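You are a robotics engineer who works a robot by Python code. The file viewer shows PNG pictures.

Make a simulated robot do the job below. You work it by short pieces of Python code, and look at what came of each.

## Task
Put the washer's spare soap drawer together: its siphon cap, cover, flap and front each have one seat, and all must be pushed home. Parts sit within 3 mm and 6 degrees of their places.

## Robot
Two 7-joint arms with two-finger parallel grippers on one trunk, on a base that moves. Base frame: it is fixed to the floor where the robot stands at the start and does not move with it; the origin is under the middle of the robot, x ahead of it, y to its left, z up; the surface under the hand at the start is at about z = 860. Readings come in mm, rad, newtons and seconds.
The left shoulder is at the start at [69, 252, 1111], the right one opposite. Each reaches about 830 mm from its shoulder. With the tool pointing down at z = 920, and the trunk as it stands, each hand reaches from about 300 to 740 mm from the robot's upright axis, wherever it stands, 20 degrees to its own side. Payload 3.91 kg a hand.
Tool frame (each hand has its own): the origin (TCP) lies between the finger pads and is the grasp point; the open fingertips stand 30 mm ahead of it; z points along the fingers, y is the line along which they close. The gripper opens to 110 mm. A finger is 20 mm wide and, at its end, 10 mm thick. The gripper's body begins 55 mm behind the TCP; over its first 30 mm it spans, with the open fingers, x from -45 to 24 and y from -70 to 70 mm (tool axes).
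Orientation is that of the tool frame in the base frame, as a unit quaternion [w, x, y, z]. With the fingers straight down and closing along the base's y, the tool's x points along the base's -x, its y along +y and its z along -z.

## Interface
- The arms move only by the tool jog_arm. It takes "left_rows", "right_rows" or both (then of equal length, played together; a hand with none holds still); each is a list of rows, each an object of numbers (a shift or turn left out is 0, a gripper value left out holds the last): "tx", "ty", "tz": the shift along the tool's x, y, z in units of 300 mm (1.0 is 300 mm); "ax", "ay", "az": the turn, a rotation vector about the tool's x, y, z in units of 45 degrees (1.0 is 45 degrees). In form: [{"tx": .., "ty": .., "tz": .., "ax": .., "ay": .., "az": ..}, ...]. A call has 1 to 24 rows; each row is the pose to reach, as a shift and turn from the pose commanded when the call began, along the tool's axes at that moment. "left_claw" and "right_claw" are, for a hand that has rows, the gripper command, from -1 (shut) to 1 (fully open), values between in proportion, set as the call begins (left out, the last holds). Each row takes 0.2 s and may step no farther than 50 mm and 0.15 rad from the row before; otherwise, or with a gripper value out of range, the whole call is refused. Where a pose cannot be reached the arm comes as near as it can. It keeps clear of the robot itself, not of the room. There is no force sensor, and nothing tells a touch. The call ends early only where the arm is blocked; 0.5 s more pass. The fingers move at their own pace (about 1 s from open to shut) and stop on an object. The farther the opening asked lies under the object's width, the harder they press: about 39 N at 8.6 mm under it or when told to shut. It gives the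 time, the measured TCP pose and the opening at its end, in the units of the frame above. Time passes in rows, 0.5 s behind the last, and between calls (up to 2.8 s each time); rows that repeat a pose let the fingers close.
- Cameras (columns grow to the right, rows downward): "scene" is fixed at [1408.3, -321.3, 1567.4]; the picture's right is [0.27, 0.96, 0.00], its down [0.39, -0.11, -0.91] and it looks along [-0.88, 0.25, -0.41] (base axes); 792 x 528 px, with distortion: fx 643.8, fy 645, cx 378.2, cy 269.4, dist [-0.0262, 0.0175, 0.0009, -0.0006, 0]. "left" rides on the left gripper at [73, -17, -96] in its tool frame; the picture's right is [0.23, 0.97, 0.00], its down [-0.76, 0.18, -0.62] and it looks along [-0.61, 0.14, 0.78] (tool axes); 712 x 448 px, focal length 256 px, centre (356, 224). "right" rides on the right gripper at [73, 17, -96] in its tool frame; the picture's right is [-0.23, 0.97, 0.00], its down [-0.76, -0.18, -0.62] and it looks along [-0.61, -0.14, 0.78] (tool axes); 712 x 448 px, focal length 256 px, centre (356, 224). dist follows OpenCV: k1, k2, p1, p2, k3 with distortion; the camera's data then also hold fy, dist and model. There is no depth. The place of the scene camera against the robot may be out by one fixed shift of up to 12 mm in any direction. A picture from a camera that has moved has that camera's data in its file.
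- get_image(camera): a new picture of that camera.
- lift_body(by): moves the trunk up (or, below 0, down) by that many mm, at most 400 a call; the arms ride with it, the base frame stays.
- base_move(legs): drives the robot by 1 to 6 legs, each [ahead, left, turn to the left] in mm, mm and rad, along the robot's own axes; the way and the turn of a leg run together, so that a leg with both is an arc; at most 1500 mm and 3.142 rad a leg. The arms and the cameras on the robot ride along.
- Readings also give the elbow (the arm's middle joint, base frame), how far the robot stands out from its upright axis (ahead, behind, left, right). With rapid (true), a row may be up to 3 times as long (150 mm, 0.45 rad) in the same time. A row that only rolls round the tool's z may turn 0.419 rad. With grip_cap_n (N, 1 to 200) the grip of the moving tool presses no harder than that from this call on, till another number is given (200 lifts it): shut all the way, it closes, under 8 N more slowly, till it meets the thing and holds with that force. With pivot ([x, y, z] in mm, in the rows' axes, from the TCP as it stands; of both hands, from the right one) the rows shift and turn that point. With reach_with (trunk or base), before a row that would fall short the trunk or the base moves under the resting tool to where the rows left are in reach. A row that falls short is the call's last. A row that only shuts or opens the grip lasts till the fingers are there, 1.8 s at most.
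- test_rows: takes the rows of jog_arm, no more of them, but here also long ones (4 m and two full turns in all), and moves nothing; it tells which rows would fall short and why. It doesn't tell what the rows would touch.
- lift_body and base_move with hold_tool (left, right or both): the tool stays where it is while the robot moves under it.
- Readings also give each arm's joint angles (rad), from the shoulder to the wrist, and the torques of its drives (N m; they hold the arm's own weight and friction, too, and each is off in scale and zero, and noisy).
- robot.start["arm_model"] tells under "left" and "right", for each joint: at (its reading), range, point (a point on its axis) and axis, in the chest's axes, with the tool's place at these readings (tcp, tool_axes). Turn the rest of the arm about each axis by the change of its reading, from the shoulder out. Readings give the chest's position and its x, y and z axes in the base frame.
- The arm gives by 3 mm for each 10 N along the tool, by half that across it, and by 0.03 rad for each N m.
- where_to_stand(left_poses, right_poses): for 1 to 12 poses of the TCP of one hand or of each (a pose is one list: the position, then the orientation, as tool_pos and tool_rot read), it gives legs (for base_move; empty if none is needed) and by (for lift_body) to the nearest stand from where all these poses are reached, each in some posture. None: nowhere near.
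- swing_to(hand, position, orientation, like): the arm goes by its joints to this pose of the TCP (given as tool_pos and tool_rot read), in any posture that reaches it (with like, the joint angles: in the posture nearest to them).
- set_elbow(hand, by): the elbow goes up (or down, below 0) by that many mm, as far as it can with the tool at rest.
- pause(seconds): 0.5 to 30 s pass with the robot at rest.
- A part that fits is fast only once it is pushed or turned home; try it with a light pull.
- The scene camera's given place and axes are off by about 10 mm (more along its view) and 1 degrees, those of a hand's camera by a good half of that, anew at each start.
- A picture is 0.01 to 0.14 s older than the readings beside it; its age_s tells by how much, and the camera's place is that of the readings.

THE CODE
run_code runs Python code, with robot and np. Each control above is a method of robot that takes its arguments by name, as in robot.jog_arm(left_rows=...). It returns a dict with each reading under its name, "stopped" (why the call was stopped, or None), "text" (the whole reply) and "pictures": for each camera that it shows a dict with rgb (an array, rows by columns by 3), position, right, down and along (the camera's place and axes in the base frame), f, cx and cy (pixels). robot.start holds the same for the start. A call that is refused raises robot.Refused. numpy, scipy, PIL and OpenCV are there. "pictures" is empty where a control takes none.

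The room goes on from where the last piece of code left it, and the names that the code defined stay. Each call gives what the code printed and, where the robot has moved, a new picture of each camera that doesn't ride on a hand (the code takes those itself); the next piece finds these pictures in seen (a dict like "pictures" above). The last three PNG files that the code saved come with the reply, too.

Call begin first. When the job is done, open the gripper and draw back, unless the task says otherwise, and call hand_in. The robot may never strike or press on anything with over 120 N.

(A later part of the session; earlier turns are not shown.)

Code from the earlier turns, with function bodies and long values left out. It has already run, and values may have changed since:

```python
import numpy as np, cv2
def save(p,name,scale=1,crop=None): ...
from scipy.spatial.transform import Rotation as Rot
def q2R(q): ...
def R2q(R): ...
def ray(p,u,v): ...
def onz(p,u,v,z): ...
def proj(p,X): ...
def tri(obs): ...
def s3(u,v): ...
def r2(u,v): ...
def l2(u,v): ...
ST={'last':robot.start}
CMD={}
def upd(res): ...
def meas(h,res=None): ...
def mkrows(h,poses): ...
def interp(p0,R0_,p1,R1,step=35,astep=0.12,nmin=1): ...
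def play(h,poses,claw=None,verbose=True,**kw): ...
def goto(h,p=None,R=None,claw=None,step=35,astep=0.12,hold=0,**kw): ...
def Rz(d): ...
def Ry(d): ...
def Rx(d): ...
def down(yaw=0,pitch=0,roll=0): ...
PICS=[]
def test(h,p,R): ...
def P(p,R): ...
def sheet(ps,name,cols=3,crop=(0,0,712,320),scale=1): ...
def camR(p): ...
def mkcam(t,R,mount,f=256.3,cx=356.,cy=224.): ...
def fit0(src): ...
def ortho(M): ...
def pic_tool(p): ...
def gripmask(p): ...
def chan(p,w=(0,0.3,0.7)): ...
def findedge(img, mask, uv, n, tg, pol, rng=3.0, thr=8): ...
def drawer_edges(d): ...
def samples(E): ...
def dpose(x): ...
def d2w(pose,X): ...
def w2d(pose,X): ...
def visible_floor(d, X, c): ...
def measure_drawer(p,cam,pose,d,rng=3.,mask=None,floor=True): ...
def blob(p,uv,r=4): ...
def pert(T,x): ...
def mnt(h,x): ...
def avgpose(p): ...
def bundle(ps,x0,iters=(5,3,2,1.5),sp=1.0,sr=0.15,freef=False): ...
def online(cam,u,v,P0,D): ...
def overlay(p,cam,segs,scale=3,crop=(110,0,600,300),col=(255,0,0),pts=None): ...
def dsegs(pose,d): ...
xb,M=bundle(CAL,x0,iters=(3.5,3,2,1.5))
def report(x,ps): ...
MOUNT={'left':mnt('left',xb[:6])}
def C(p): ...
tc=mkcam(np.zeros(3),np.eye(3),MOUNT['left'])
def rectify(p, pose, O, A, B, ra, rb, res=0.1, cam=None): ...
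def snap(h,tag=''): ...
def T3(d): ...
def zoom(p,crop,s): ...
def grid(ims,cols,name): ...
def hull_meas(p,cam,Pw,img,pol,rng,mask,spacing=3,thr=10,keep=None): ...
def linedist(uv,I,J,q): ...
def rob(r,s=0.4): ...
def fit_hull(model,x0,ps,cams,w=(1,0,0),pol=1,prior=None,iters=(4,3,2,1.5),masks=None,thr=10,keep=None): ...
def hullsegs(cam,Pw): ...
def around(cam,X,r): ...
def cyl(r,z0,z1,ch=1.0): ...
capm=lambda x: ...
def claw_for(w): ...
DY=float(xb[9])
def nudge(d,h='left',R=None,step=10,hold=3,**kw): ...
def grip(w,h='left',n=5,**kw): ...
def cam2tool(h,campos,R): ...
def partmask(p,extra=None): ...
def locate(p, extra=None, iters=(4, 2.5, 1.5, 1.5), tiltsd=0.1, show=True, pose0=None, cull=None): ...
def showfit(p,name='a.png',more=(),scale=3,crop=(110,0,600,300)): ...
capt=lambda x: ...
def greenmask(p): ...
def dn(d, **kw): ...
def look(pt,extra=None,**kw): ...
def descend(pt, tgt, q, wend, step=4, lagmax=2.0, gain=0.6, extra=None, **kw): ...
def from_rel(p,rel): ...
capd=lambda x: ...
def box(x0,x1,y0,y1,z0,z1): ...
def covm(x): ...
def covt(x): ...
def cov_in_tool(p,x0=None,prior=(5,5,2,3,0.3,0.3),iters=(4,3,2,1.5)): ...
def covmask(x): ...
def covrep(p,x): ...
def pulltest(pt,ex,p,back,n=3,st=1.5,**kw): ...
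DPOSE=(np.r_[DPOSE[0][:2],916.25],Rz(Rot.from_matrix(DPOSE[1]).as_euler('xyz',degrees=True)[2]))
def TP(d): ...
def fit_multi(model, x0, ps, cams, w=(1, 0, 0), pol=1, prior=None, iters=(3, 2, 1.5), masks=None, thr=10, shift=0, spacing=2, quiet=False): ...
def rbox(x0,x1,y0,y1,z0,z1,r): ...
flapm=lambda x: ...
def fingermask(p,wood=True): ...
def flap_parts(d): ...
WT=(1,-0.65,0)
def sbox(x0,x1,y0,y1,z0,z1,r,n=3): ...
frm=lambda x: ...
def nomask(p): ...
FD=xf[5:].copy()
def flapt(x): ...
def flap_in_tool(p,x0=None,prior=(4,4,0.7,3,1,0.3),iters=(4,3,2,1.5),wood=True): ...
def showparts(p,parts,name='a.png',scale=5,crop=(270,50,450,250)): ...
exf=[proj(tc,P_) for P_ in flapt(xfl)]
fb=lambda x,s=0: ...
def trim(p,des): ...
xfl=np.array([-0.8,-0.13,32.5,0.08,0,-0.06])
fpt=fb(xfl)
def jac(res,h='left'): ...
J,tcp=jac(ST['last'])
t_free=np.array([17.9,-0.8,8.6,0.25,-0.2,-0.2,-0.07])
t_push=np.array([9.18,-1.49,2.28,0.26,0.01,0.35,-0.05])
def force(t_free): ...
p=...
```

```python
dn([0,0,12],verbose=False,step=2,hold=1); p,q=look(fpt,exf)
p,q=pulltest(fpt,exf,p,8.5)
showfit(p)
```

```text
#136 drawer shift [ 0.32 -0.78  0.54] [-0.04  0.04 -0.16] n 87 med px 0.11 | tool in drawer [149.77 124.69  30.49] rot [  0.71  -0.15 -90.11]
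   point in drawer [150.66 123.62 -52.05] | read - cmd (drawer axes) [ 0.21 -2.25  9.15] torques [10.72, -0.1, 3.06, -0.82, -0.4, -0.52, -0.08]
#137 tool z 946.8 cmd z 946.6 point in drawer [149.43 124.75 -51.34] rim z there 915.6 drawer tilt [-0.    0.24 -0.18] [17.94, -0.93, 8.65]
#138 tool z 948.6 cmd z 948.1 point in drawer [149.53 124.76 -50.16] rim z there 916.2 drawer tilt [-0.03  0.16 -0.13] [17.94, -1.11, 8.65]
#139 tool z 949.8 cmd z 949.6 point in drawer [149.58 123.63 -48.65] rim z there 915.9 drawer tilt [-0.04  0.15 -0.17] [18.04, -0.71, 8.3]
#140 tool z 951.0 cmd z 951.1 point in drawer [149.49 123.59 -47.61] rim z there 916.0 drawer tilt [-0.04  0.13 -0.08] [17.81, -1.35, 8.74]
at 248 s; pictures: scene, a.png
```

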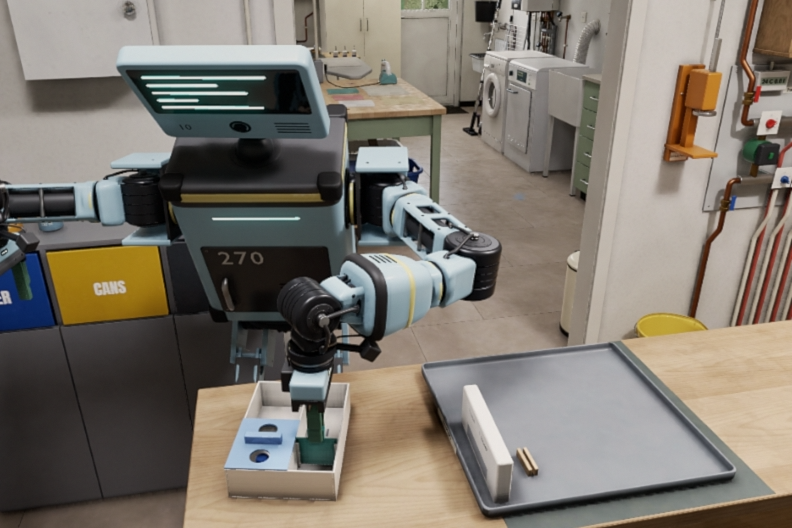

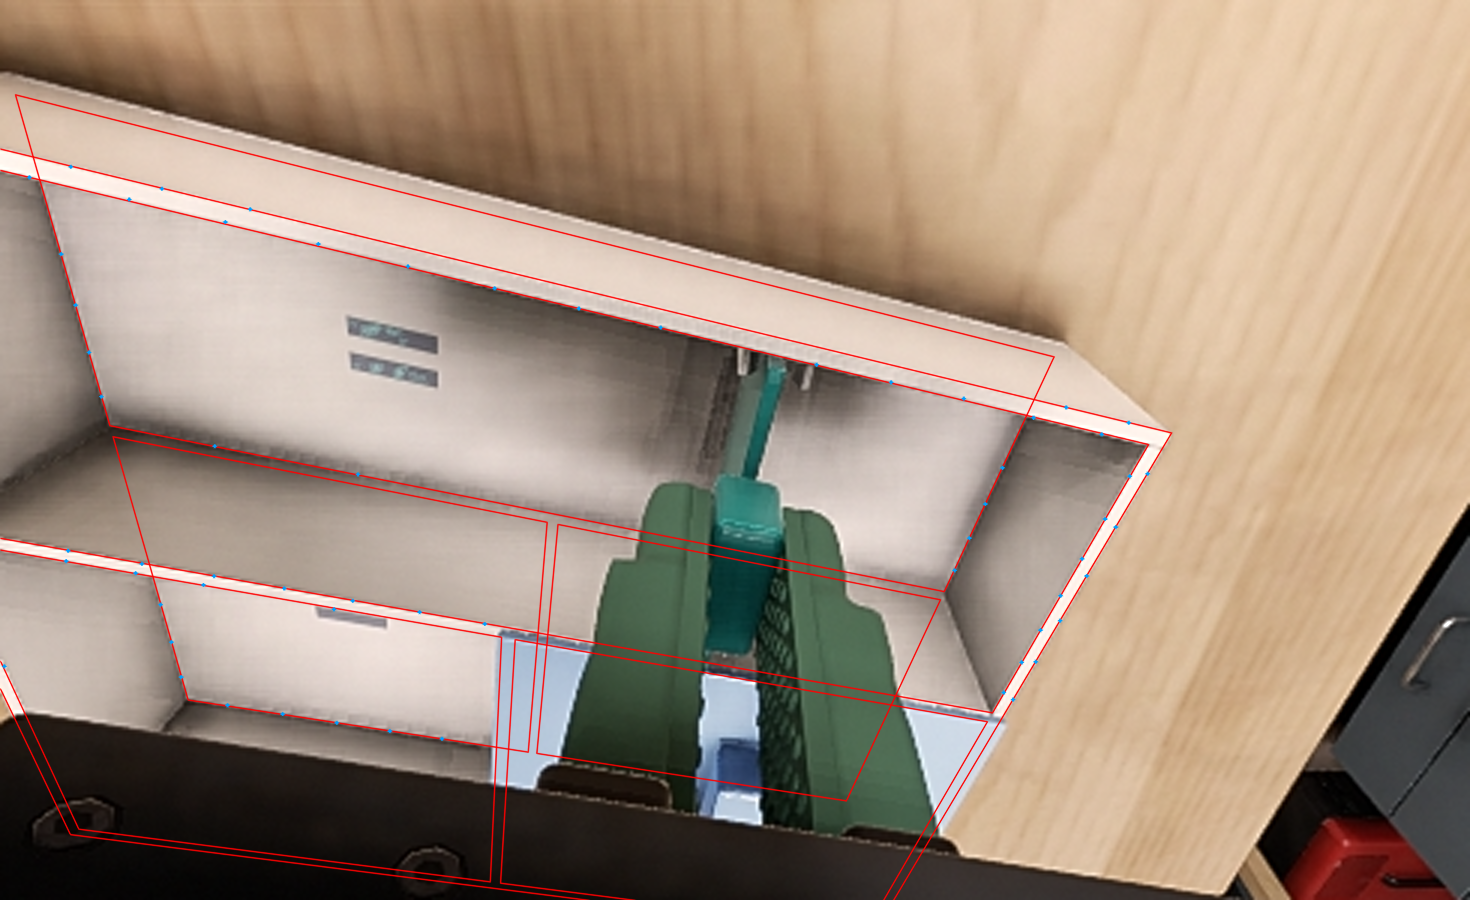

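```python
dn([0.4,0.6,-8],verbose=False,step=1.5,hold=2); p,q=look(fpt,exf)
dn([0,0,3],verbose=False,step=1.5,hold=2)
grip(30,n=4)
dn([0,0,50],step=10,hold=0)
def dgo(u,v,w,yaw,pitch=0,roll=0,**kw): return goto('left',d2w(DPOSE,[u,v,w])[0],down(DY+yaw,pitch,roll),**kw)
dgo(135,125,90,-45,claw=1)
dgo(120,130,75,0,hold=3); pa=snap('left'); locate(pa)
dgo(120,135,80,0,-15,hold=3); pb=snap('left'); locate(pb)
grid([zoom(pa,(230,80,470,280),4),zoom(pb,(230,60,470,260),4)],2,'a.png')
```

```text
#141 drawer shift [-0.02  1.36 -0.62] [-0.02  0.02 -0.08] n 87 med px 0.13 | tool in drawer [149.78 124.72  30.63] rot [  0.22  -0.01 -90.13]
   point in drawer [149.96 123.86 -51.92] | read - cmd (drawer axes) [-1.26 -0.87  3.16] torques [14.82, -1.22, 6.11, 0.11, -0.35, 0.24, -0.07]
left at [ 630.4 -213.6  946.8] err [-1.15 -0.62  0.73] rot err deg [ 0.08  0.05 -0.1 ] grip 29.7
left at [ 631.3 -211.9  994.2] err [-0.25  1.08 -1.87] rot err deg [ 0.08  0.05 -0.1 ] grip 29.7
left at [ 617.2 -209.  1005. ] err [ 1.08  0.75 -1.25] rot err deg [ 0.12  0.2  -0.17] grip 109.9
left at [ 603.1 -200.4  991.9] err [-0.38 -0.14  0.65] rot err deg [ 0.13  0.09 -0.2 ] grip 109.9
#142 drawer shift [ 0.39  0.22 -0.45] [-0.    0.01 -0.14] n 63 med px 0.13 | tool in drawer [119.77 129.13  75.33] rot [0.09 0.08 0.15]
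left at [ 604.2 -196.3  995.6] err [-0.86 -0.78 -0.65] rot err deg [-0.02  0.11  0.1 ] grip 109.9
#143 drawer shift [ 0.06 -0.41 -0.29] [-0.01  0.02 -0.08] n 44 med px 0.11 | tool in drawer [120.07 133.98  80.38] rot [ -0.09 -14.95   0.23]
at 259 s; pictures: scene, a.png
```

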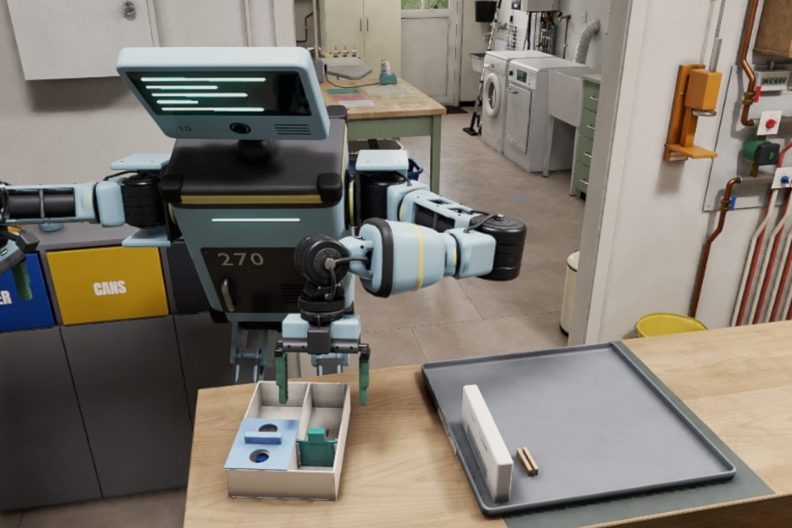

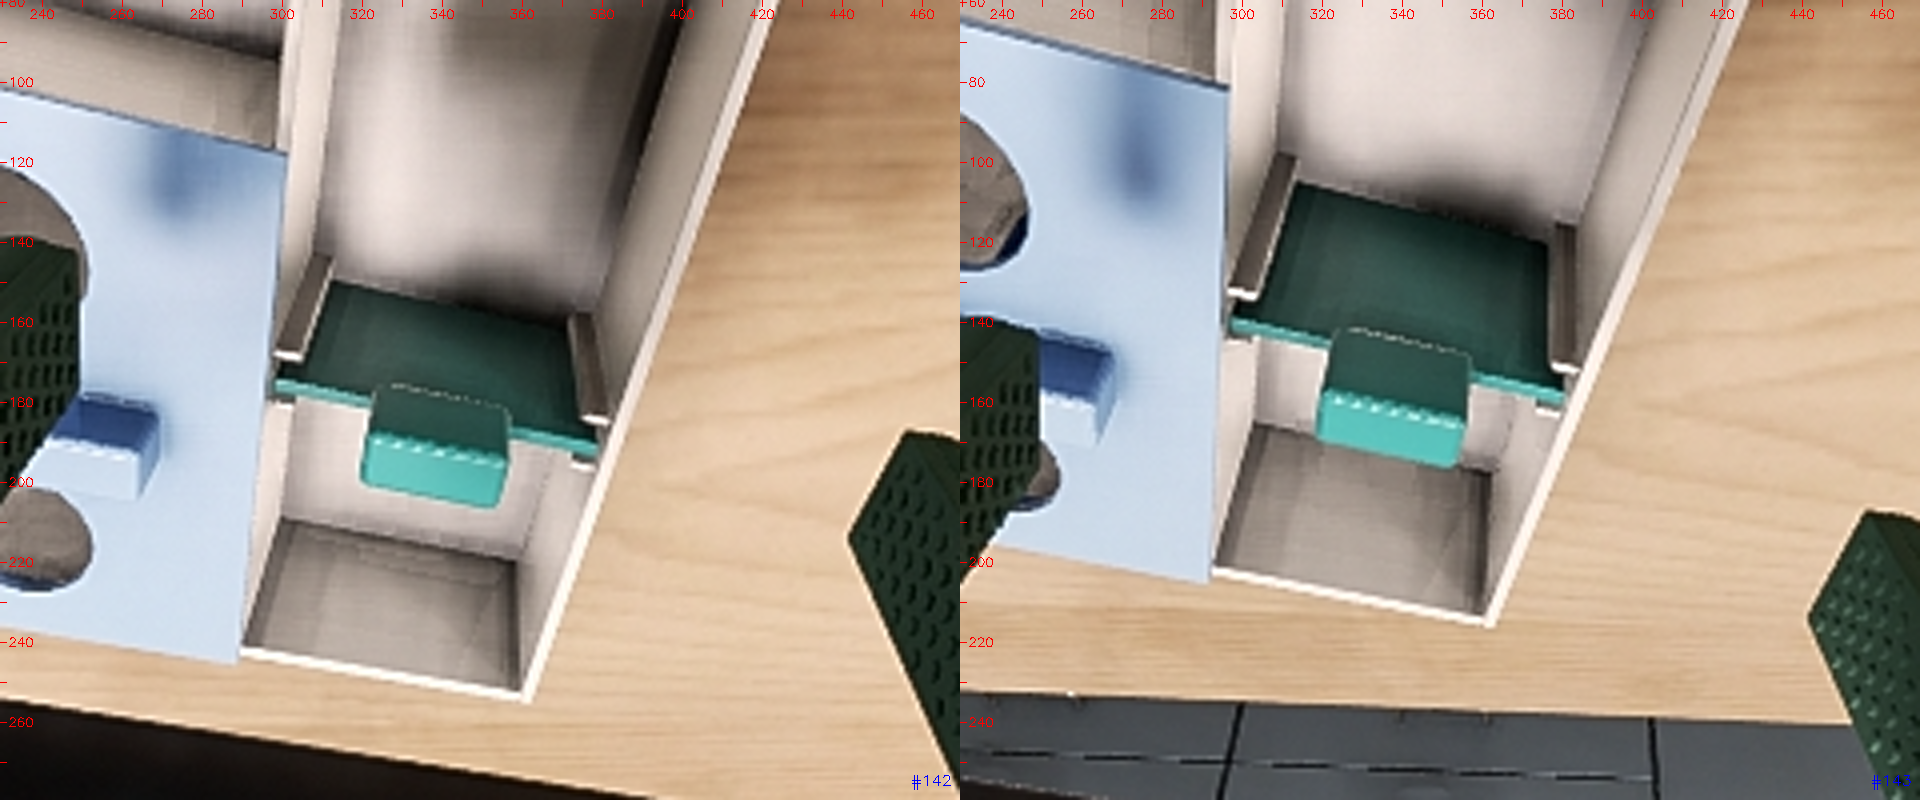

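```python
dgo(140,125,95,-90,hold=0)
dgo(165,115,85,-180,hold=3); pc=snap('left'); locate(pc)
def relcam(p): return mkcam(*p['rel'],MOUNT[p['cam']])
flapd=lambda x: [P_@Rot.from_euler('xyz',[x[3],x[4],x[5]+90],degrees=True).as_matrix().T+x[:3] for P_ in flap_parts(FD)]
def bluemask(p):
    im=p['rgb'].astype(int); return cv2.dilate((im[...,2]>im[...,1]+10).astype(np.uint8),np.ones((7,7),np.uint8))>0
ps=[pa,pb,pc]
xfd,cams,pts=fit_multi(flapd,[150.2,124.6,-2,0,0,0],ps,[relcam(q_) for q_ in ps],w=WT,masks=[fingermask(q_,False)|bluemask(q_) for q_ in ps],prior=[3,3,3,2,2,2],iters=(2,1.5),thr=7)
grid([overlay(q_,c,sum([hullsegs(c,P_) for P_ in flapd(xfd)],[]),5,around(c,xfd[:3]-[0,0,15],62),pts=m) for q_,c,m in zip(ps,cams,pts)],3,'a.png')
# floor depth from the II marks
I0=(np.zeros(3),np.eye(3))
grid([rectify(PICS[i],dpose(xb[6:10]),(0,0,w),(1,0,0),(0,1,0),(35,75),(108,140),0.1) for w in (-51,-52.5,-54) for i in (11,21,25,14)],4,'b.png')
save(pc,'c.png',3,(110,0,600,300))
```

```text
left at [ 620.6 -211.8 1011. ] err [-0.27 -0.46 -0.25] rot err deg [0.12 0.23 0.1 ] grip 109.9
left at [ 641.  -228.5 1001.7] err [-0.42  0.24  0.45] rot err deg [-0.09  0.13 -0.08] grip 109.9
#144 drawer shift [0.47 1.19 0.78] [-0.06 -0.05 -0.11] n 81 med px 0.15 | tool in drawer [165.13 113.59  84.83] rot [   0.09   -0.14 -179.87]
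fit [150.9  124.38  -2.     0.07  -0.07  -0.02] med 0.13 n 236
at 265 s; pictures: scene, a.png, b.png, c.png
```

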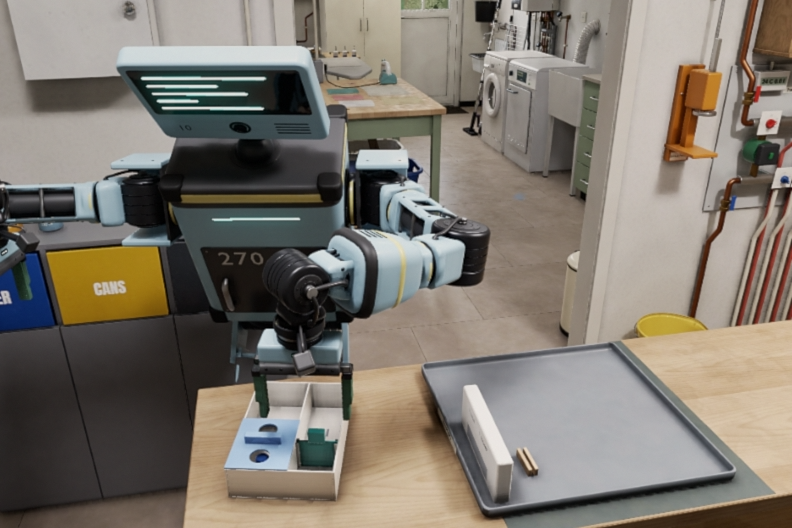

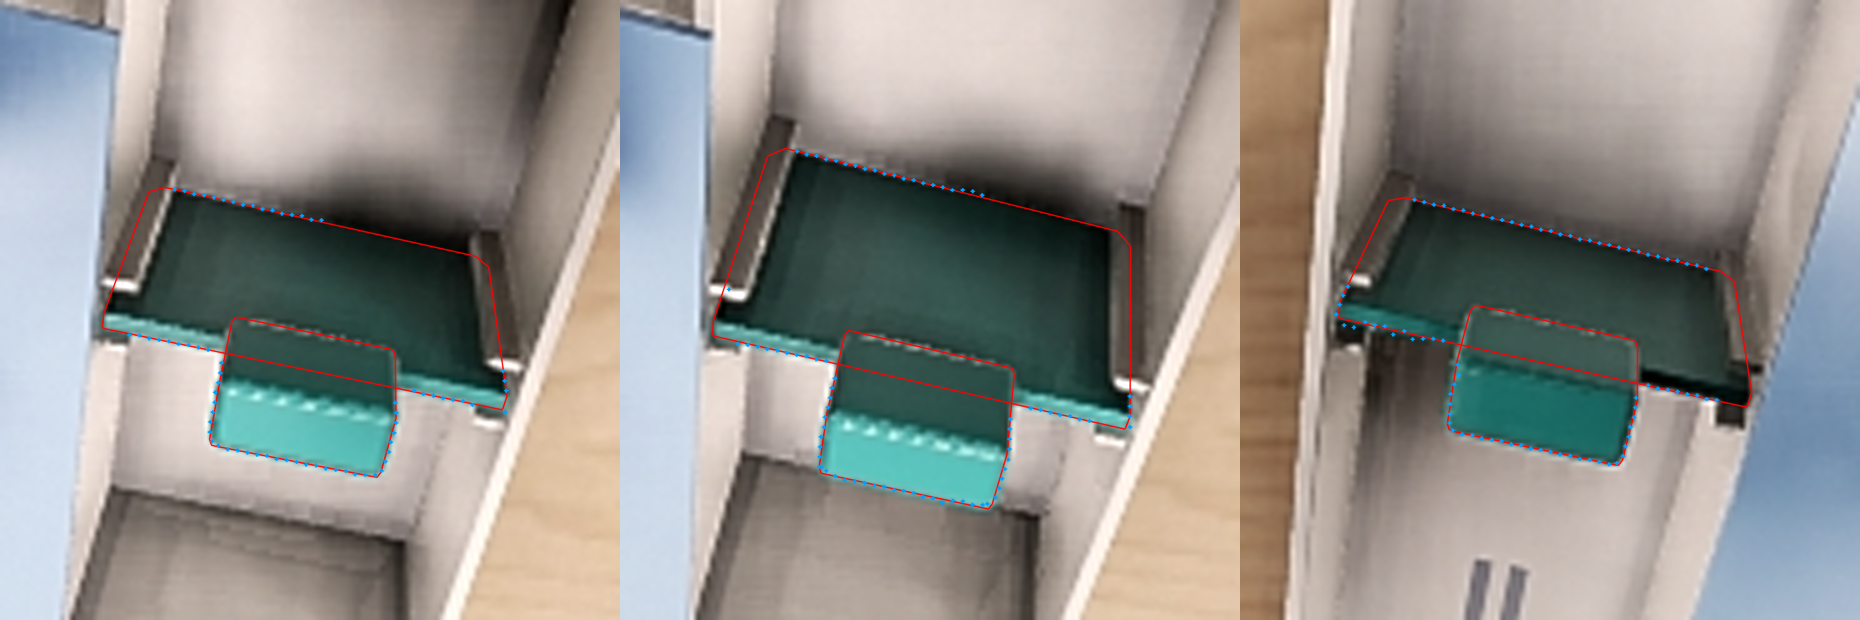

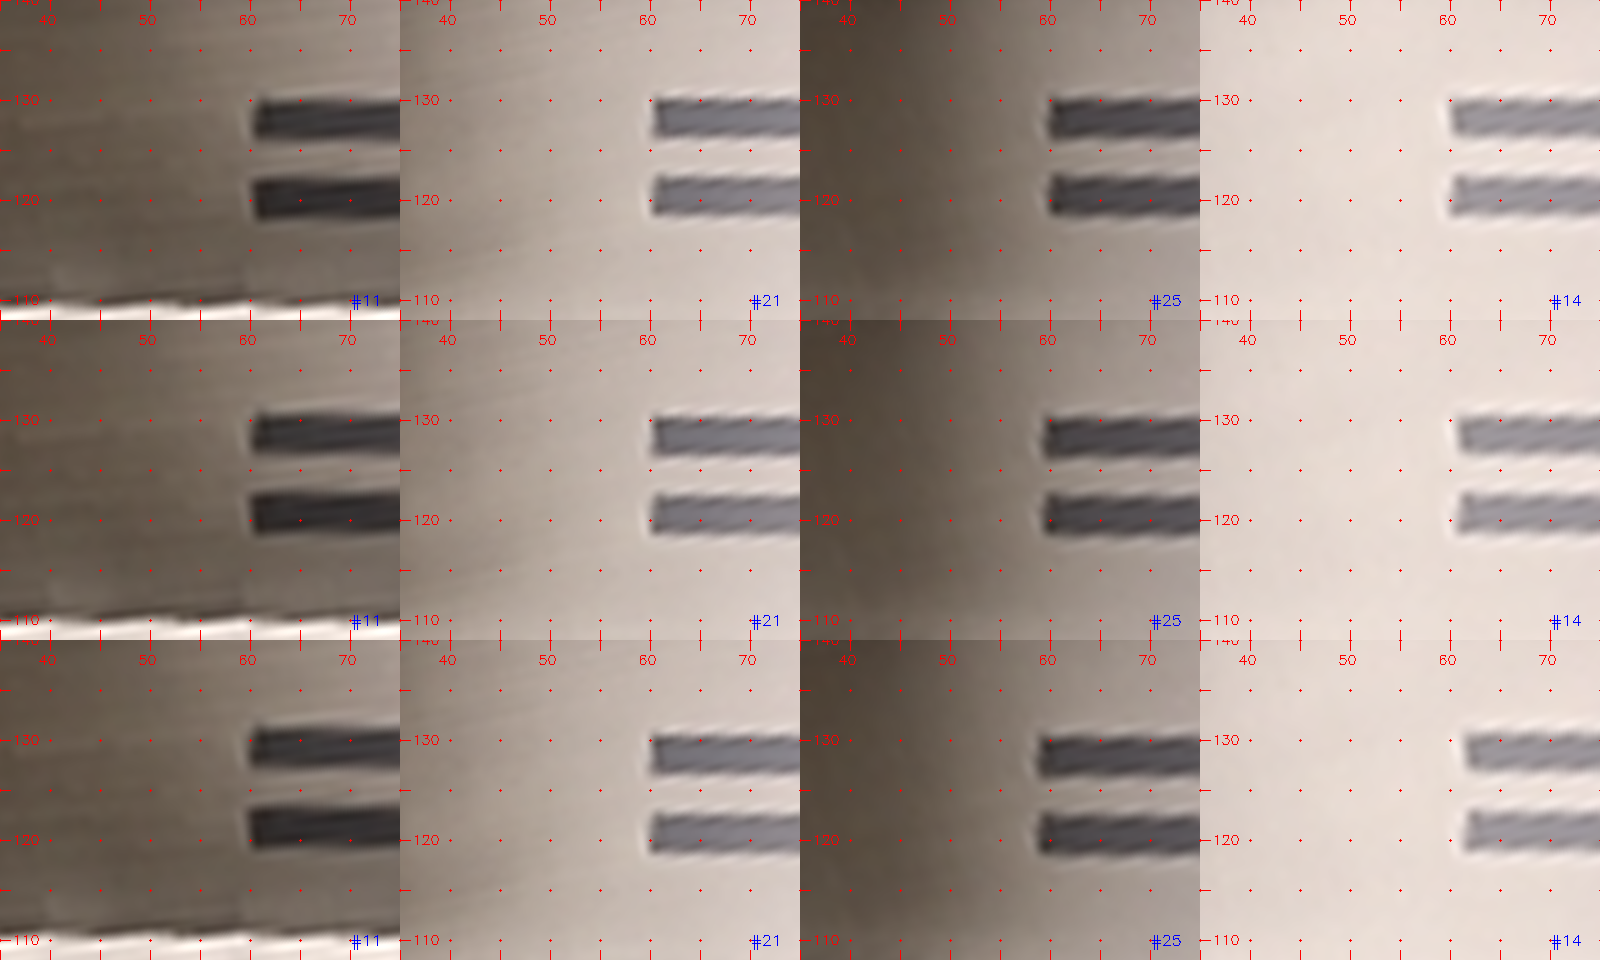

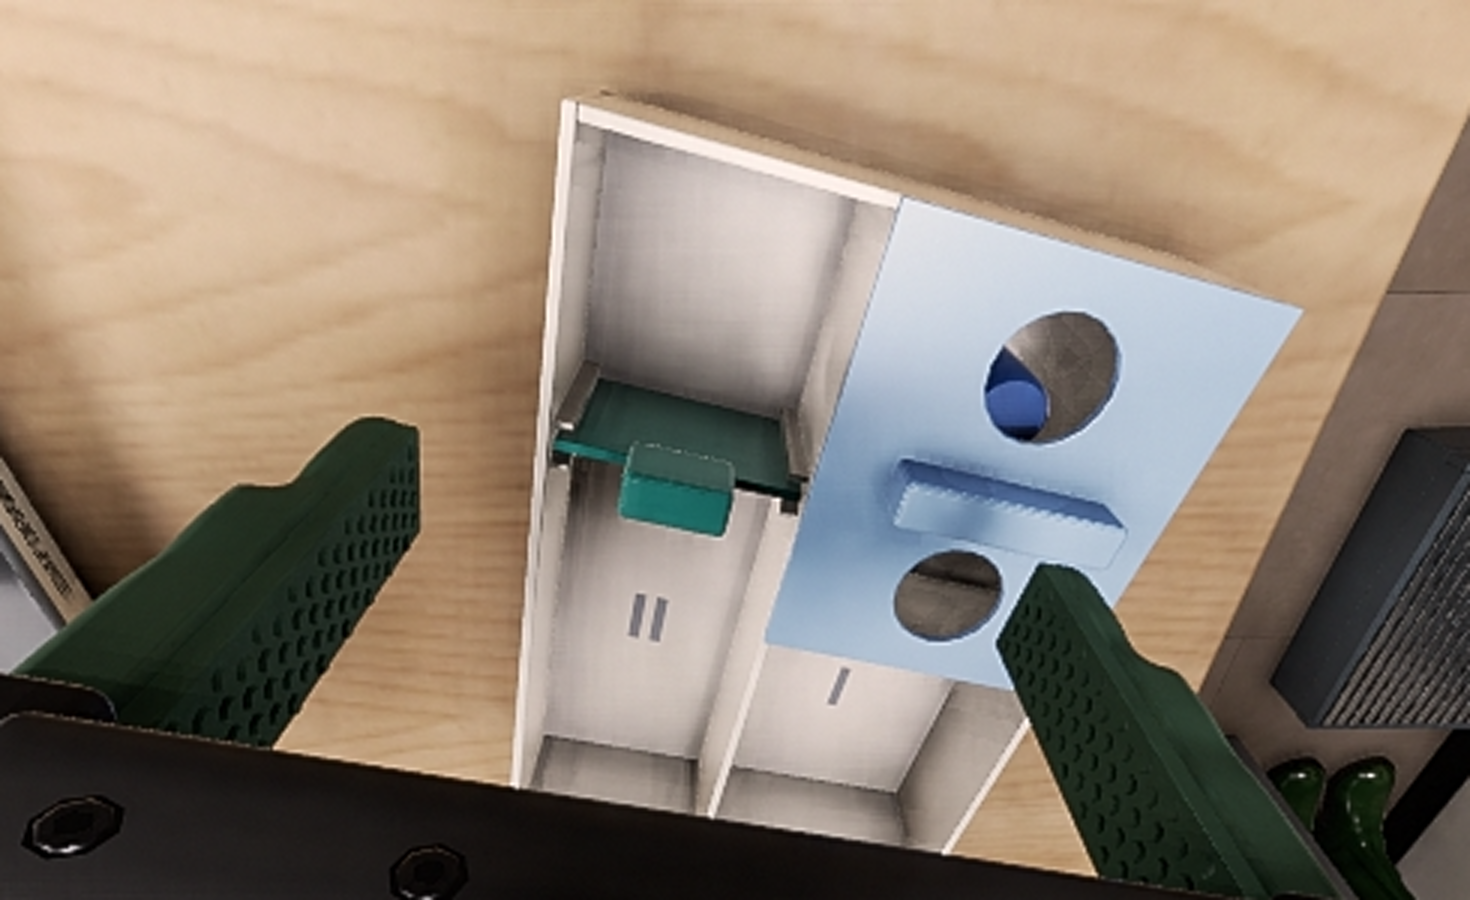

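```python
dgo(150.9,124.4,90,-90,claw=-1,hold=3)
tip=np.array([0,0,30.])
dgo(150.9,124.4,56,-90,hold=3,step=8)
extab=[proj(tc,box(-35,35,-8,8,30,90))]
p,q=look(tip,extab)
tg2=np.array([150.9,124.4,22])
dn((tg2-q)*[0.7,0.7,1],verbose=False,step=2); p,q=look(tip,extab)
t_free=np.array(ST['last']['left_joint torques'])
for i in range(8):
    d=(tg2-q)*0.4 if q[2]>19 else np.zeros(3)
    res=dn([d[0],d[1],-3],verbose=False,step=1,hold=3); p,q=look(tip,extab); F=force(t_free); print('   F',F)
    if res['stopped'] or F[2]<-30: break
showfit(p)
```

```text
left at [ 630.7 -215.8 1006.6] err [-0.32 -0.44  0.35] rot err deg [-0.07  0.09 -0.22] grip 0.2
left at [ 631.7 -215.6  972.2] err [ 0.68 -0.24 -0.05] rot err deg [-0.07  0.09 -0.38] grip 0.2
#145 drawer shift [ 0.78  0.01 -0.32] [-0.03  0.04 -0.03] n 92 med px 0.11 | tool in drawer [150.96 123.25  56.41] rot [ -0.08   0.03 -90.18]
   point in drawer [150.91 123.26  26.41] | read - cmd (drawer axes) [ 0.85 -0.88  0.03] torques [18.38, -0.84, 8.69, 0.08, -0.2, -0.2, -0.09]
#146 drawer shift [ 0.2  -0.05 -0.08] [-0.05  0.04 -0.07] n 92 med px 0.09 | tool in drawer [150.75 123.93  51.95] rot [ -0.03  -0.01 -90.15]
   point in drawer [150.74 123.93  21.95] | read - cmd (drawer axes) [ 0.15 -1.24  0.23] torques [18.27, -1.66, 8.43, 0.0, -0.2, -0.21, -0.06]
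#147 drawer shift [ 0.42 -0.11 -0.37] [-0.02  0.04 -0.03] n 87 med px 0.10 | tool in drawer [150.79 123.64  49.41] rot [ -0.06   0.02 -90.17]
   point in drawer [150.76 123.65  19.41] | read - cmd (drawer axes) [ 0.32 -1.72  0.39] torques [18.11, -1.47, 8.58, 0.35, -0.21, -0.19, -0.06]
   F [-0.77  0.51  0.22]
#148 drawer shift [ 1.11 -0.12  0.51] [-0.02  0.04 -0.04] n 88 med px 0.10 | tool in drawer [151.57 124.97  46.96] rot [ -0.     0.   -90.18]
   point in drawer [151.57 124.98  16.96] | read - cmd (drawer axes) [ 1.72 -0.48  1.83] torques [16.71, -0.39, 7.35, 0.16, -0.21, -0.3, -0.07]
   F [-0.68  2.55 -2.46]
#149 drawer shift [ 1.15 -0.14  0.45] [-0.02  0.03 -0.05] n 88 med px 0.12 | tool in drawer [151.54 124.97  46.96] rot [  0.11   0.02 -90.17]
   point in drawer [151.59 124.98  16.96] | read - cmd (drawer axes) [ 1.71 -0.5   4.78] torques [14.27, -1.42, 5.58, 0.15, -0.13, -0.04, -0.02]
   F [-0.36  0.4  -8.02]
#150 drawer shift [0.15 0.32 0.53] [ 0.    0.02 -0.09] n 88 med px 0.12 | tool in drawer [151.27 124.98  46.97] rot [  0.27   0.03 -90.17]
   point in drawer [151.41 124.99  16.97] | read - cmd (drawer axes) [ 0.39 -0.42  7.88] torques [11.66, -1.76, 4.03, -0.12, -0.11, -0.09, -0.06]
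   F [  0.11  -0.39 -13.37]
#151 drawer shift [0.62 0.49 0.72] [-0.01  0.02 -0.07] n 86 med px 0.10 | tool in drawer [150.99 124.98  46.96] rot [  0.47   0.03 -90.16]
   point in drawer [151.24 124.99  16.96] | read - cmd (drawer axes) [ 0.49 -0.08 11.06] torques [8.3, -2.15, 1.69, 0.28, 0.06, 0.15, -0.07]
   F [ -0.79  -0.98 -20.1 ]
#152 drawer shift [0.59 0.41 0.68] [-0.01  0.03 -0.07] n 87 med px 0.10 | tool in drawer [151.28 124.99  46.96] rot [  0.47   0.02 -90.16]
   point in drawer [151.53 125.    16.96] | read - cmd (drawer axes) [ 0.78 -0.16 14.02] torques [5.75, -2.89, -0.27, 0.2, 0.0, 0.25, -0.02]
   F [ -0.26  -2.47 -25.86]
#153 drawer shift [0.72 0.34 0.6 ] [ 0.    0.   -0.09] n 86 med px 0.10 | tool in drawer [151.23 125.01  47.03] rot [  0.55   0.01 -90.14]
   point in drawer [151.51 125.01  17.03] | read - cmd (drawer axes) [ 0.86 -0.19 17.02] torques [4.21, -2.43, -1.27, 0.17, -0.06, 0.41, 0.06]
   F [  0.11  -1.99 -28.88]
#154 drawer shift [0.61 0.29 0.67] [-0.01  0.02 -0.09] n 87 med px 0.08 | tool in drawer [151.26 124.97  46.96] rot [  0.6    0.06 -90.15]
   point in drawer [151.58 125.    16.96] | read - cmd (drawer axes) [ 0.82 -0.29 20.  ] torques [1.73, -4.13, -2.83, 0.7, 0.18, 0.79, 0.01]
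   F [ -0.8   -5.02 -34.18]
at 283 s; pictures: scene, a.png
```

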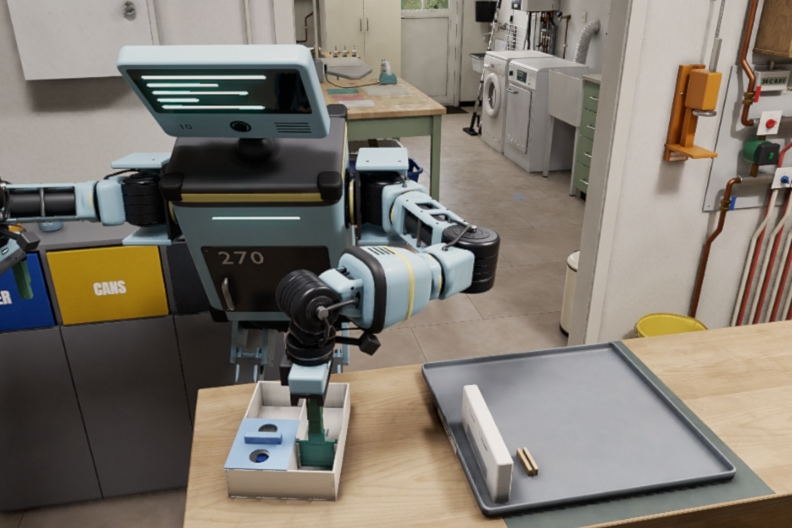

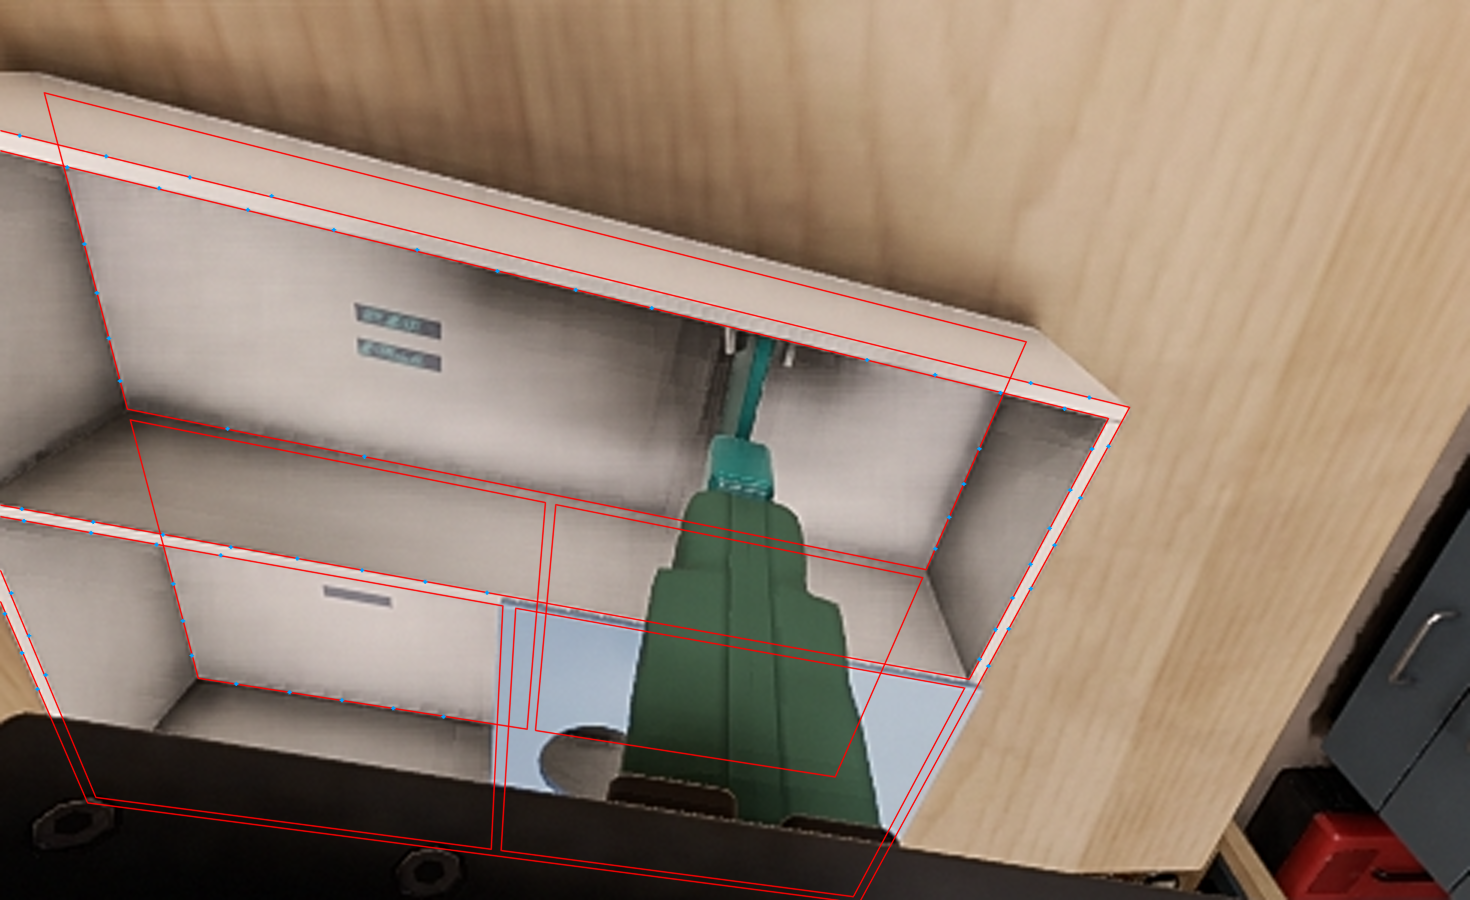

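```python
dn([0,0,29],verbose=False,step=3,hold=2)
grip(28,n=4); p,q=look(tip,extab)
x=flap_in_tool(p,np.r_[w2d(p['rel'],xfd[:3])[0],0,0,0],prior=(0.3,2,0.3,0.5,0.5,0.1),iters=(2.5,1.5),wood=False); print('flap top in drawer',d2w(p['rel'],x[:3]))
fc=d2w(p['rel'],x[:3])[0]
dn(np.r_[(fc-q)[:2]*0.7,1.5-q[2]],verbose=False,step=4); p,q=look(tip,extab)
if abs(fc[0]-q[0])>0.5: dn([(fc-q)[0]*0.8,0,0],verbose=False); p,q=look(tip,extab)
grip(17,n=3); grip(0,n=6,grip_cap_n=10)
p,q=look(tip,extab)
x=flap_in_tool(p,np.r_[w2d(p['rel'],fc)[0],0,0,0],prior=(0.3,2,0.3,0.5,0.5,0.1),iters=(2.5,1.5),wood=False); print('flap top in drawer',d2w(p['rel'],x[:3]))
fpt2=x[:3].copy()
p,q=pulltest(fpt2,extab,p,0,n=5,st=0.8)
showfit(p)
```

```text
left at [ 632.4 -216.3  973.8] err [ 0.87 -2.13  0.96] rot err deg [ 0.07 -0.09  0.1 ] grip 28.0
#155 drawer shift [ 0.61 -0.48  0.21] [-0.02  0.03 -0.03] n 91 med px 0.11 | tool in drawer [151.65 124.36  57.87] rot [  0.05   0.04 -89.84]
   point in drawer [151.68 124.38  27.87] | read - cmd (drawer axes) [ 1.41 -1.58  1.45] torques [17.91, -0.99, 8.54, 0.15, -0.24, -0.22, -0.05]
fit [ 0.05 -0.93 60.17 -0.16 -0.83 -0.02] med 0.23 n 85
flap top in drawer [[150.77 124.44  -2.3 ]]
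#156 drawer shift [ 0.27  0.54 -0.03] [-0.02  0.03 -0.1 ] n 86 med px 0.10 | tool in drawer [150.23 125.45  30.3 ] rot [ -0.05   0.02 -89.85]
   point in drawer [150.21 125.46   0.3 ] | read - cmd (drawer axes) [0.03 0.27 0.02] torques [17.61, -0.65, 8.72, 0.27, -0.19, -0.22, -0.06]
#157 drawer shift [-0.2  -0.47  0.11] [-0.05  0.05 -0.03] n 86 med px 0.11 | tool in drawer [151.19 125.57  30.35] rot [ -0.03   0.01 -89.82]
   point in drawer [151.18 125.58   0.35] | read - cmd (drawer axes) [ 0.36 -0.65  0.17] torques [18.19, -1.42, 8.69, 0.52, -0.21, -0.18, -0.05]
left at [ 631.6 -214.1  946. ] err [ 0.23 -0.03 -0.47] rot err deg [ 0.    0.   -0.06] grip 17.1
left at [ 631.5 -214.   946. ] err [ 0.13  0.07 -0.47] rot err deg [ 0.    0.   -0.06] grip 11.3
#158 drawer shift [-0.06 -0.42  0.07] [-0.02  0.02 -0.1 ] n 86 med px 0.11 | tool in drawer [150.85 125.54  30.35] rot [ -0.03   0.02 -89.81]
   point in drawer [150.84 125.55   0.35] | read - cmd (drawer axes) [ 0.18 -0.66  0.17] torques [18.13, -1.29, 8.53, 0.15, -0.17, -0.19, -0.03]
fit [-0.99 -0.17 32.62  0.53  0.72  0.  ] med 0.12 n 35
flap top in drawer [[150.67 124.56  -2.27]]
#159 tool z 946.6 cmd z 946.5 point in drawer [150.58 124.58  -2.2 ] rim z there 916.2 drawer tilt [-0.03  0.06 -0.11] [18.15, -1.07, 8.41]
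#160 tool z 947.0 cmd z 947.3 point in drawer [150.53 124.59  -1.16] rim z there 915.5 drawer tilt [-0.03  0.18 -0.1 ] [18.31, -1.14, 8.63]
#161 tool z 948.4 cmd z 948.1 point in drawer [150.65 123.54  -0.26] rim z there 916.0 drawer tilt [-0.04  0.   -0.12] [18.2, -1.22, 8.74]
#162 tool z 948.2 cmd z 948.9 point in drawer [150.08 123.96  -0.26] rim z there 915.8 drawer tilt [-0.02  0.03 -0.08] [18.0, -1.74, 8.55]
#163 tool z 949.7 cmd z 949.7 point in drawer [150.04 123.97   0.72] rim z there 916.4 drawer tilt [-0.03  0.07 -0.13] [18.32, -1.19, 8.45]
#164 tool z 951.1 cmd z 950.5 point in drawer [150.06 123.93   1.69] rim z there 916.8 drawer tilt [-0.05  0.02 -0.12] [17.85, -1.32, 8.76]
at 298 s; pictures: scene, a.png
```

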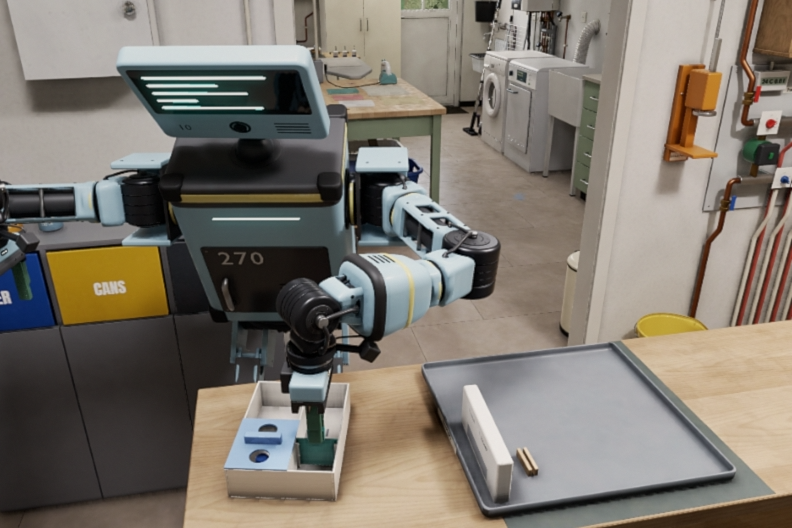

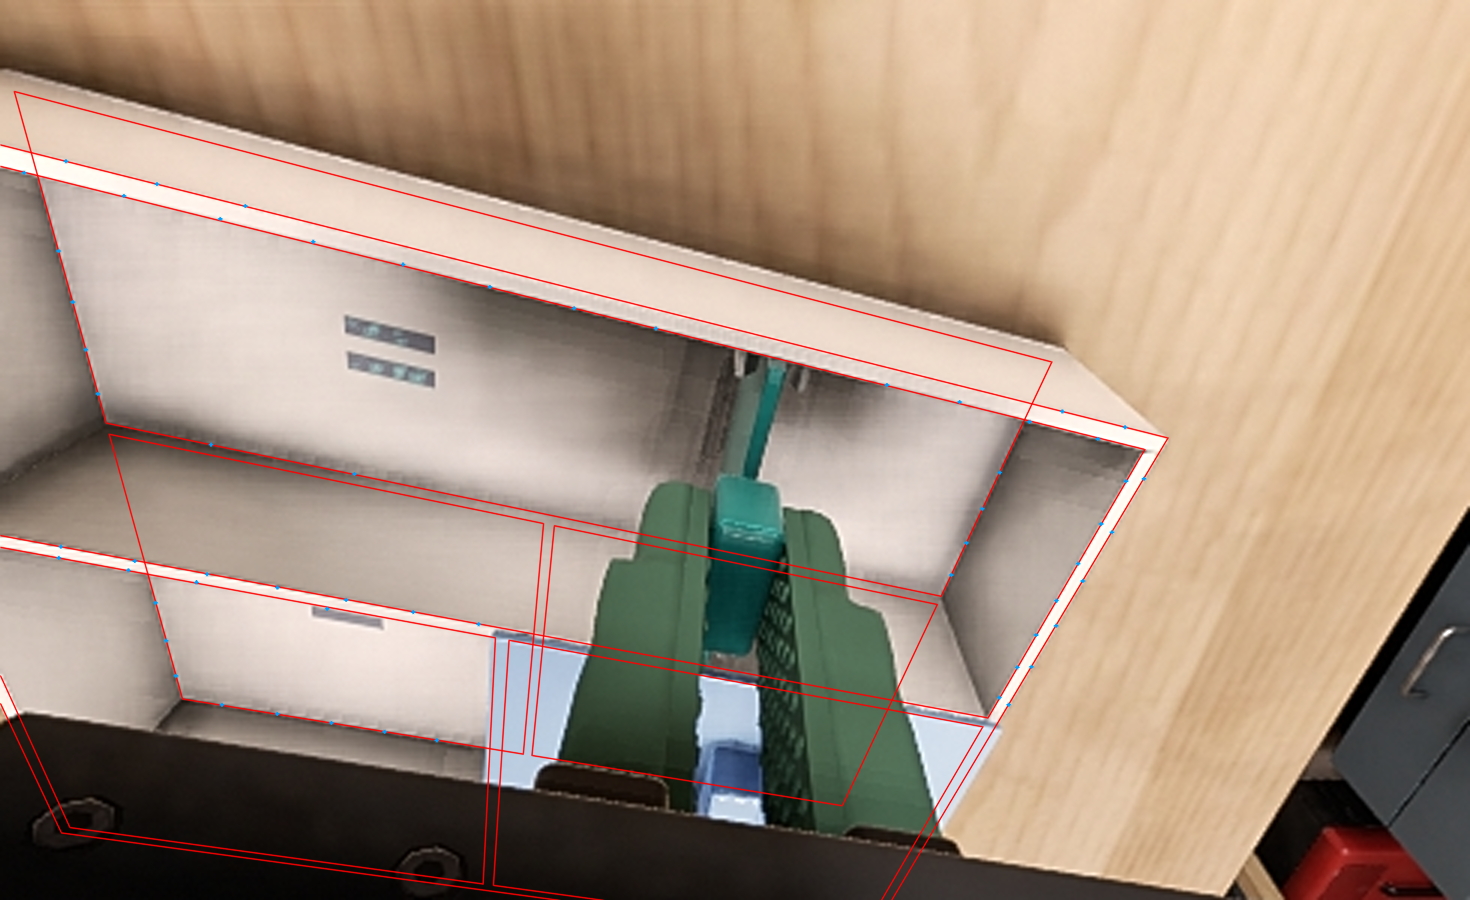

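```python
grip(0,n=3,grip_cap_n=35)
dn([0,0,24],step=2,hold=0,verbose=False); p,q=look(fpt2,extab)
dn([0,0,50],step=4,hold=2); p,q=look(fpt2,extab)
xfl=flap_in_tool(p,np.r_[-0.95,-0.15,32.6,0.1,0,0],prior=(2,2,0.3,1,1,1),iters=(2.5,2,1.5),wood=False); showparts(p,flapt(xfl),'b.png')
fpt=fb(xfl); exf=[proj(tc,P_) for P_ in flapt(xfl)]
p0,R0_=CMD['left']; tp=d2w(DPOSE,[150.3,123.8,108])[0]
path=interp(p0,R0_,tp,down(DY),100,0.3)+interp(tp,down(DY),tp,down(DY+90),100,0.3)
print(robot.test_rows(left_rows=mkrows('left',path))['text'])
print(robot.test_rows(left_rows=mkrows('left',path+[(tp-[0,0,100],down(DY+90))]))['text'])
```

```text
left at [ 630.6 -214.4  950.4] err [-0.77 -0.33 -0.07] rot err deg [ 0.    0.   -0.06] grip 10.8
#165 drawer shift [ 0.89 -0.68  0.4 ] [-0.03  0.05 -0.06] n 91 med px 0.11 | tool in drawer [150.18 124.79  57.96] rot [  0.02   0.01 -89.8 ]
   point in drawer [150.02 123.8   25.34] | read - cmd (drawer axes) [ 0.5  -1.3   0.07] torques [18.34, -1.92, 8.8, -0.15, -0.12, -0.29, -0.11]
left at [ 630.2 -213.7 1023.5] err [-1.17  0.37 -0.97] rot err deg [0.   0.   0.03] grip 10.8
#166 drawer shift [-0.11 -0.01 -0.63] [-0.04  0.03 -0.08] n 116 med px 0.14 | tool in drawer [150.08 125.65 108.39] rot [ -0.03   0.07 -89.83]
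   point in drawer [149.89 124.7   75.77] | read - cmd (drawer axes) [-0.77 -0.08 -0.51] torques [18.1, -1.06, 8.41, -0.22, -0.24, -0.2, -0.07]
fit [-0.79 -0.18 32.44  0.27  0.24  0.52] med 0.08 n 59
every row is in reach
left hand would fall short: row 13 (row 13: joint 7 at its end (1 is at the shoulder); short by 12.0 mm and 0.733 rad; another posture of the arm reaches the last pose; with reach_with the robot looks for a place from which the rows are in reach)
at 304 s; pictures: scene, b.png
```

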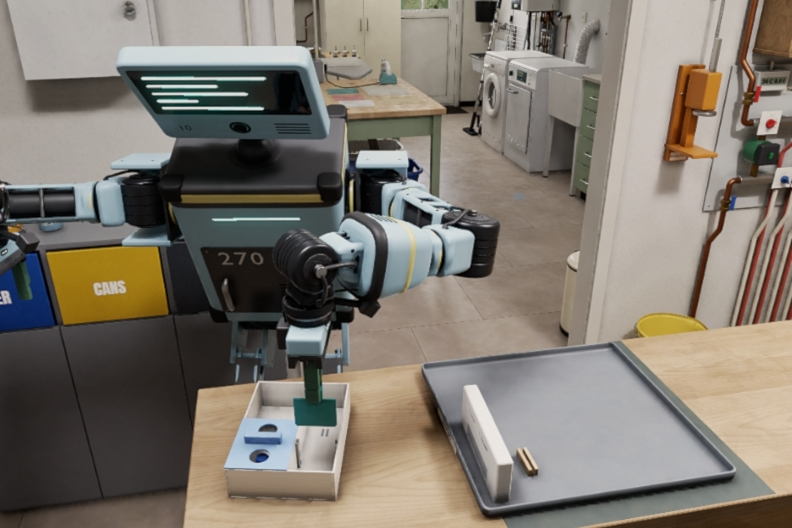

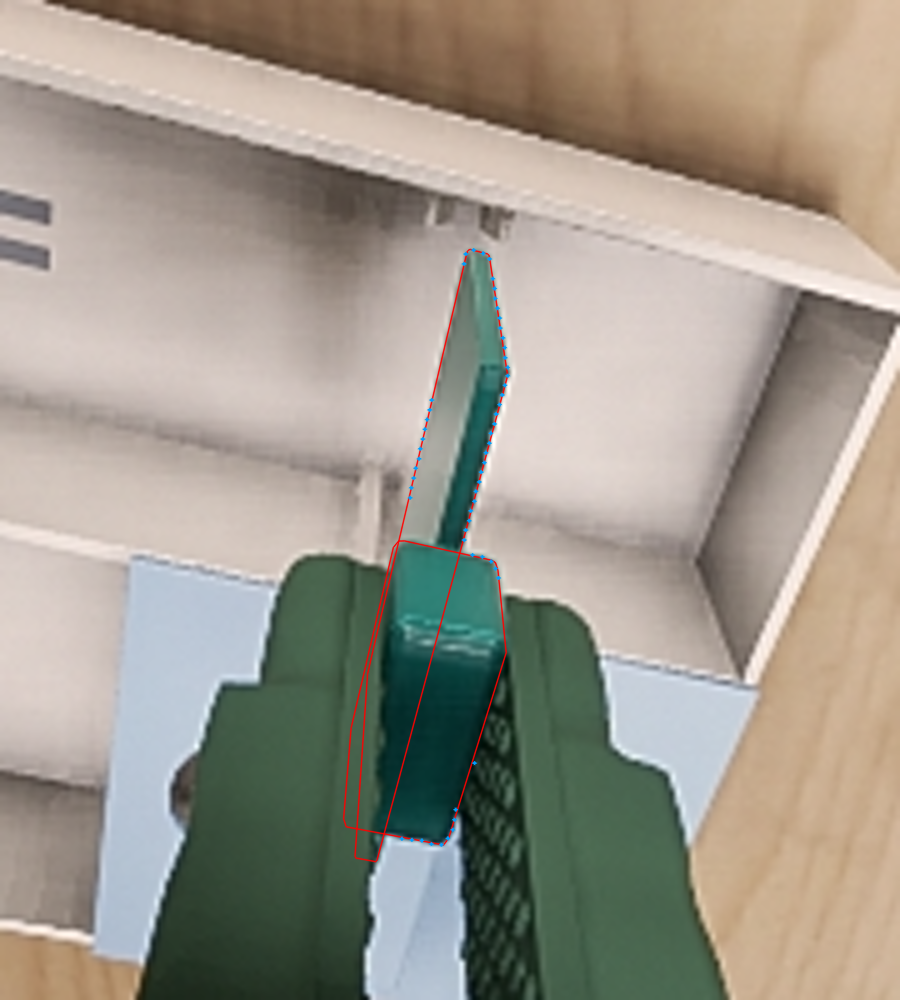

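```python
goto('left',tp+[0,0,8],down(DY),astep=0.1)
goto('left',tp,down(DY+90),astep=0.1,hold=3)
print(ST['last']['left_joint angles'],test('left',tp-[0,0,100],down(DY+90)))
p,q=look(fpt,exf)
x=flap_in_tool(p,xfl,prior=(2,2,0.3,1,1,1),iters=(2,1.5),wood=False)
showfit(p)
```

```text
left at [ 630.1 -216.4 1033.1] err [-0.16 -0.67  0.85] rot err deg [ 0.09 -0.13 -0.08] grip 10.8
left at [ 630.8 -214.9 1023.5] err [ 0.54  0.83 -0.75] rot err deg [ 0.21  0.29 -0.06] grip 10.8
[2.196, 0.506, -1.525, 1.482, 1.689, -1.698, 2.527] every row is in reach
#167 drawer shift [-0.26  1.01  0.24] [-0.01  0.05 -0.08] n 102 med px 0.15 | tool in drawer [150.97 123.01 107.84] rot [ 0.21 -0.08 90.1 ]
   point in drawer [151.06 123.46  25.35] | read - cmd (drawer axes) [0.25 0.08 0.03] torques [17.55, -1.23, 8.4, -0.47, -0.2, -0.16, -0.04]
fit [-0.97 -0.05 32.38  0.43  0.36  0.46] med 0.16 n 48
at 312 s; pictures: scene, a.png
```

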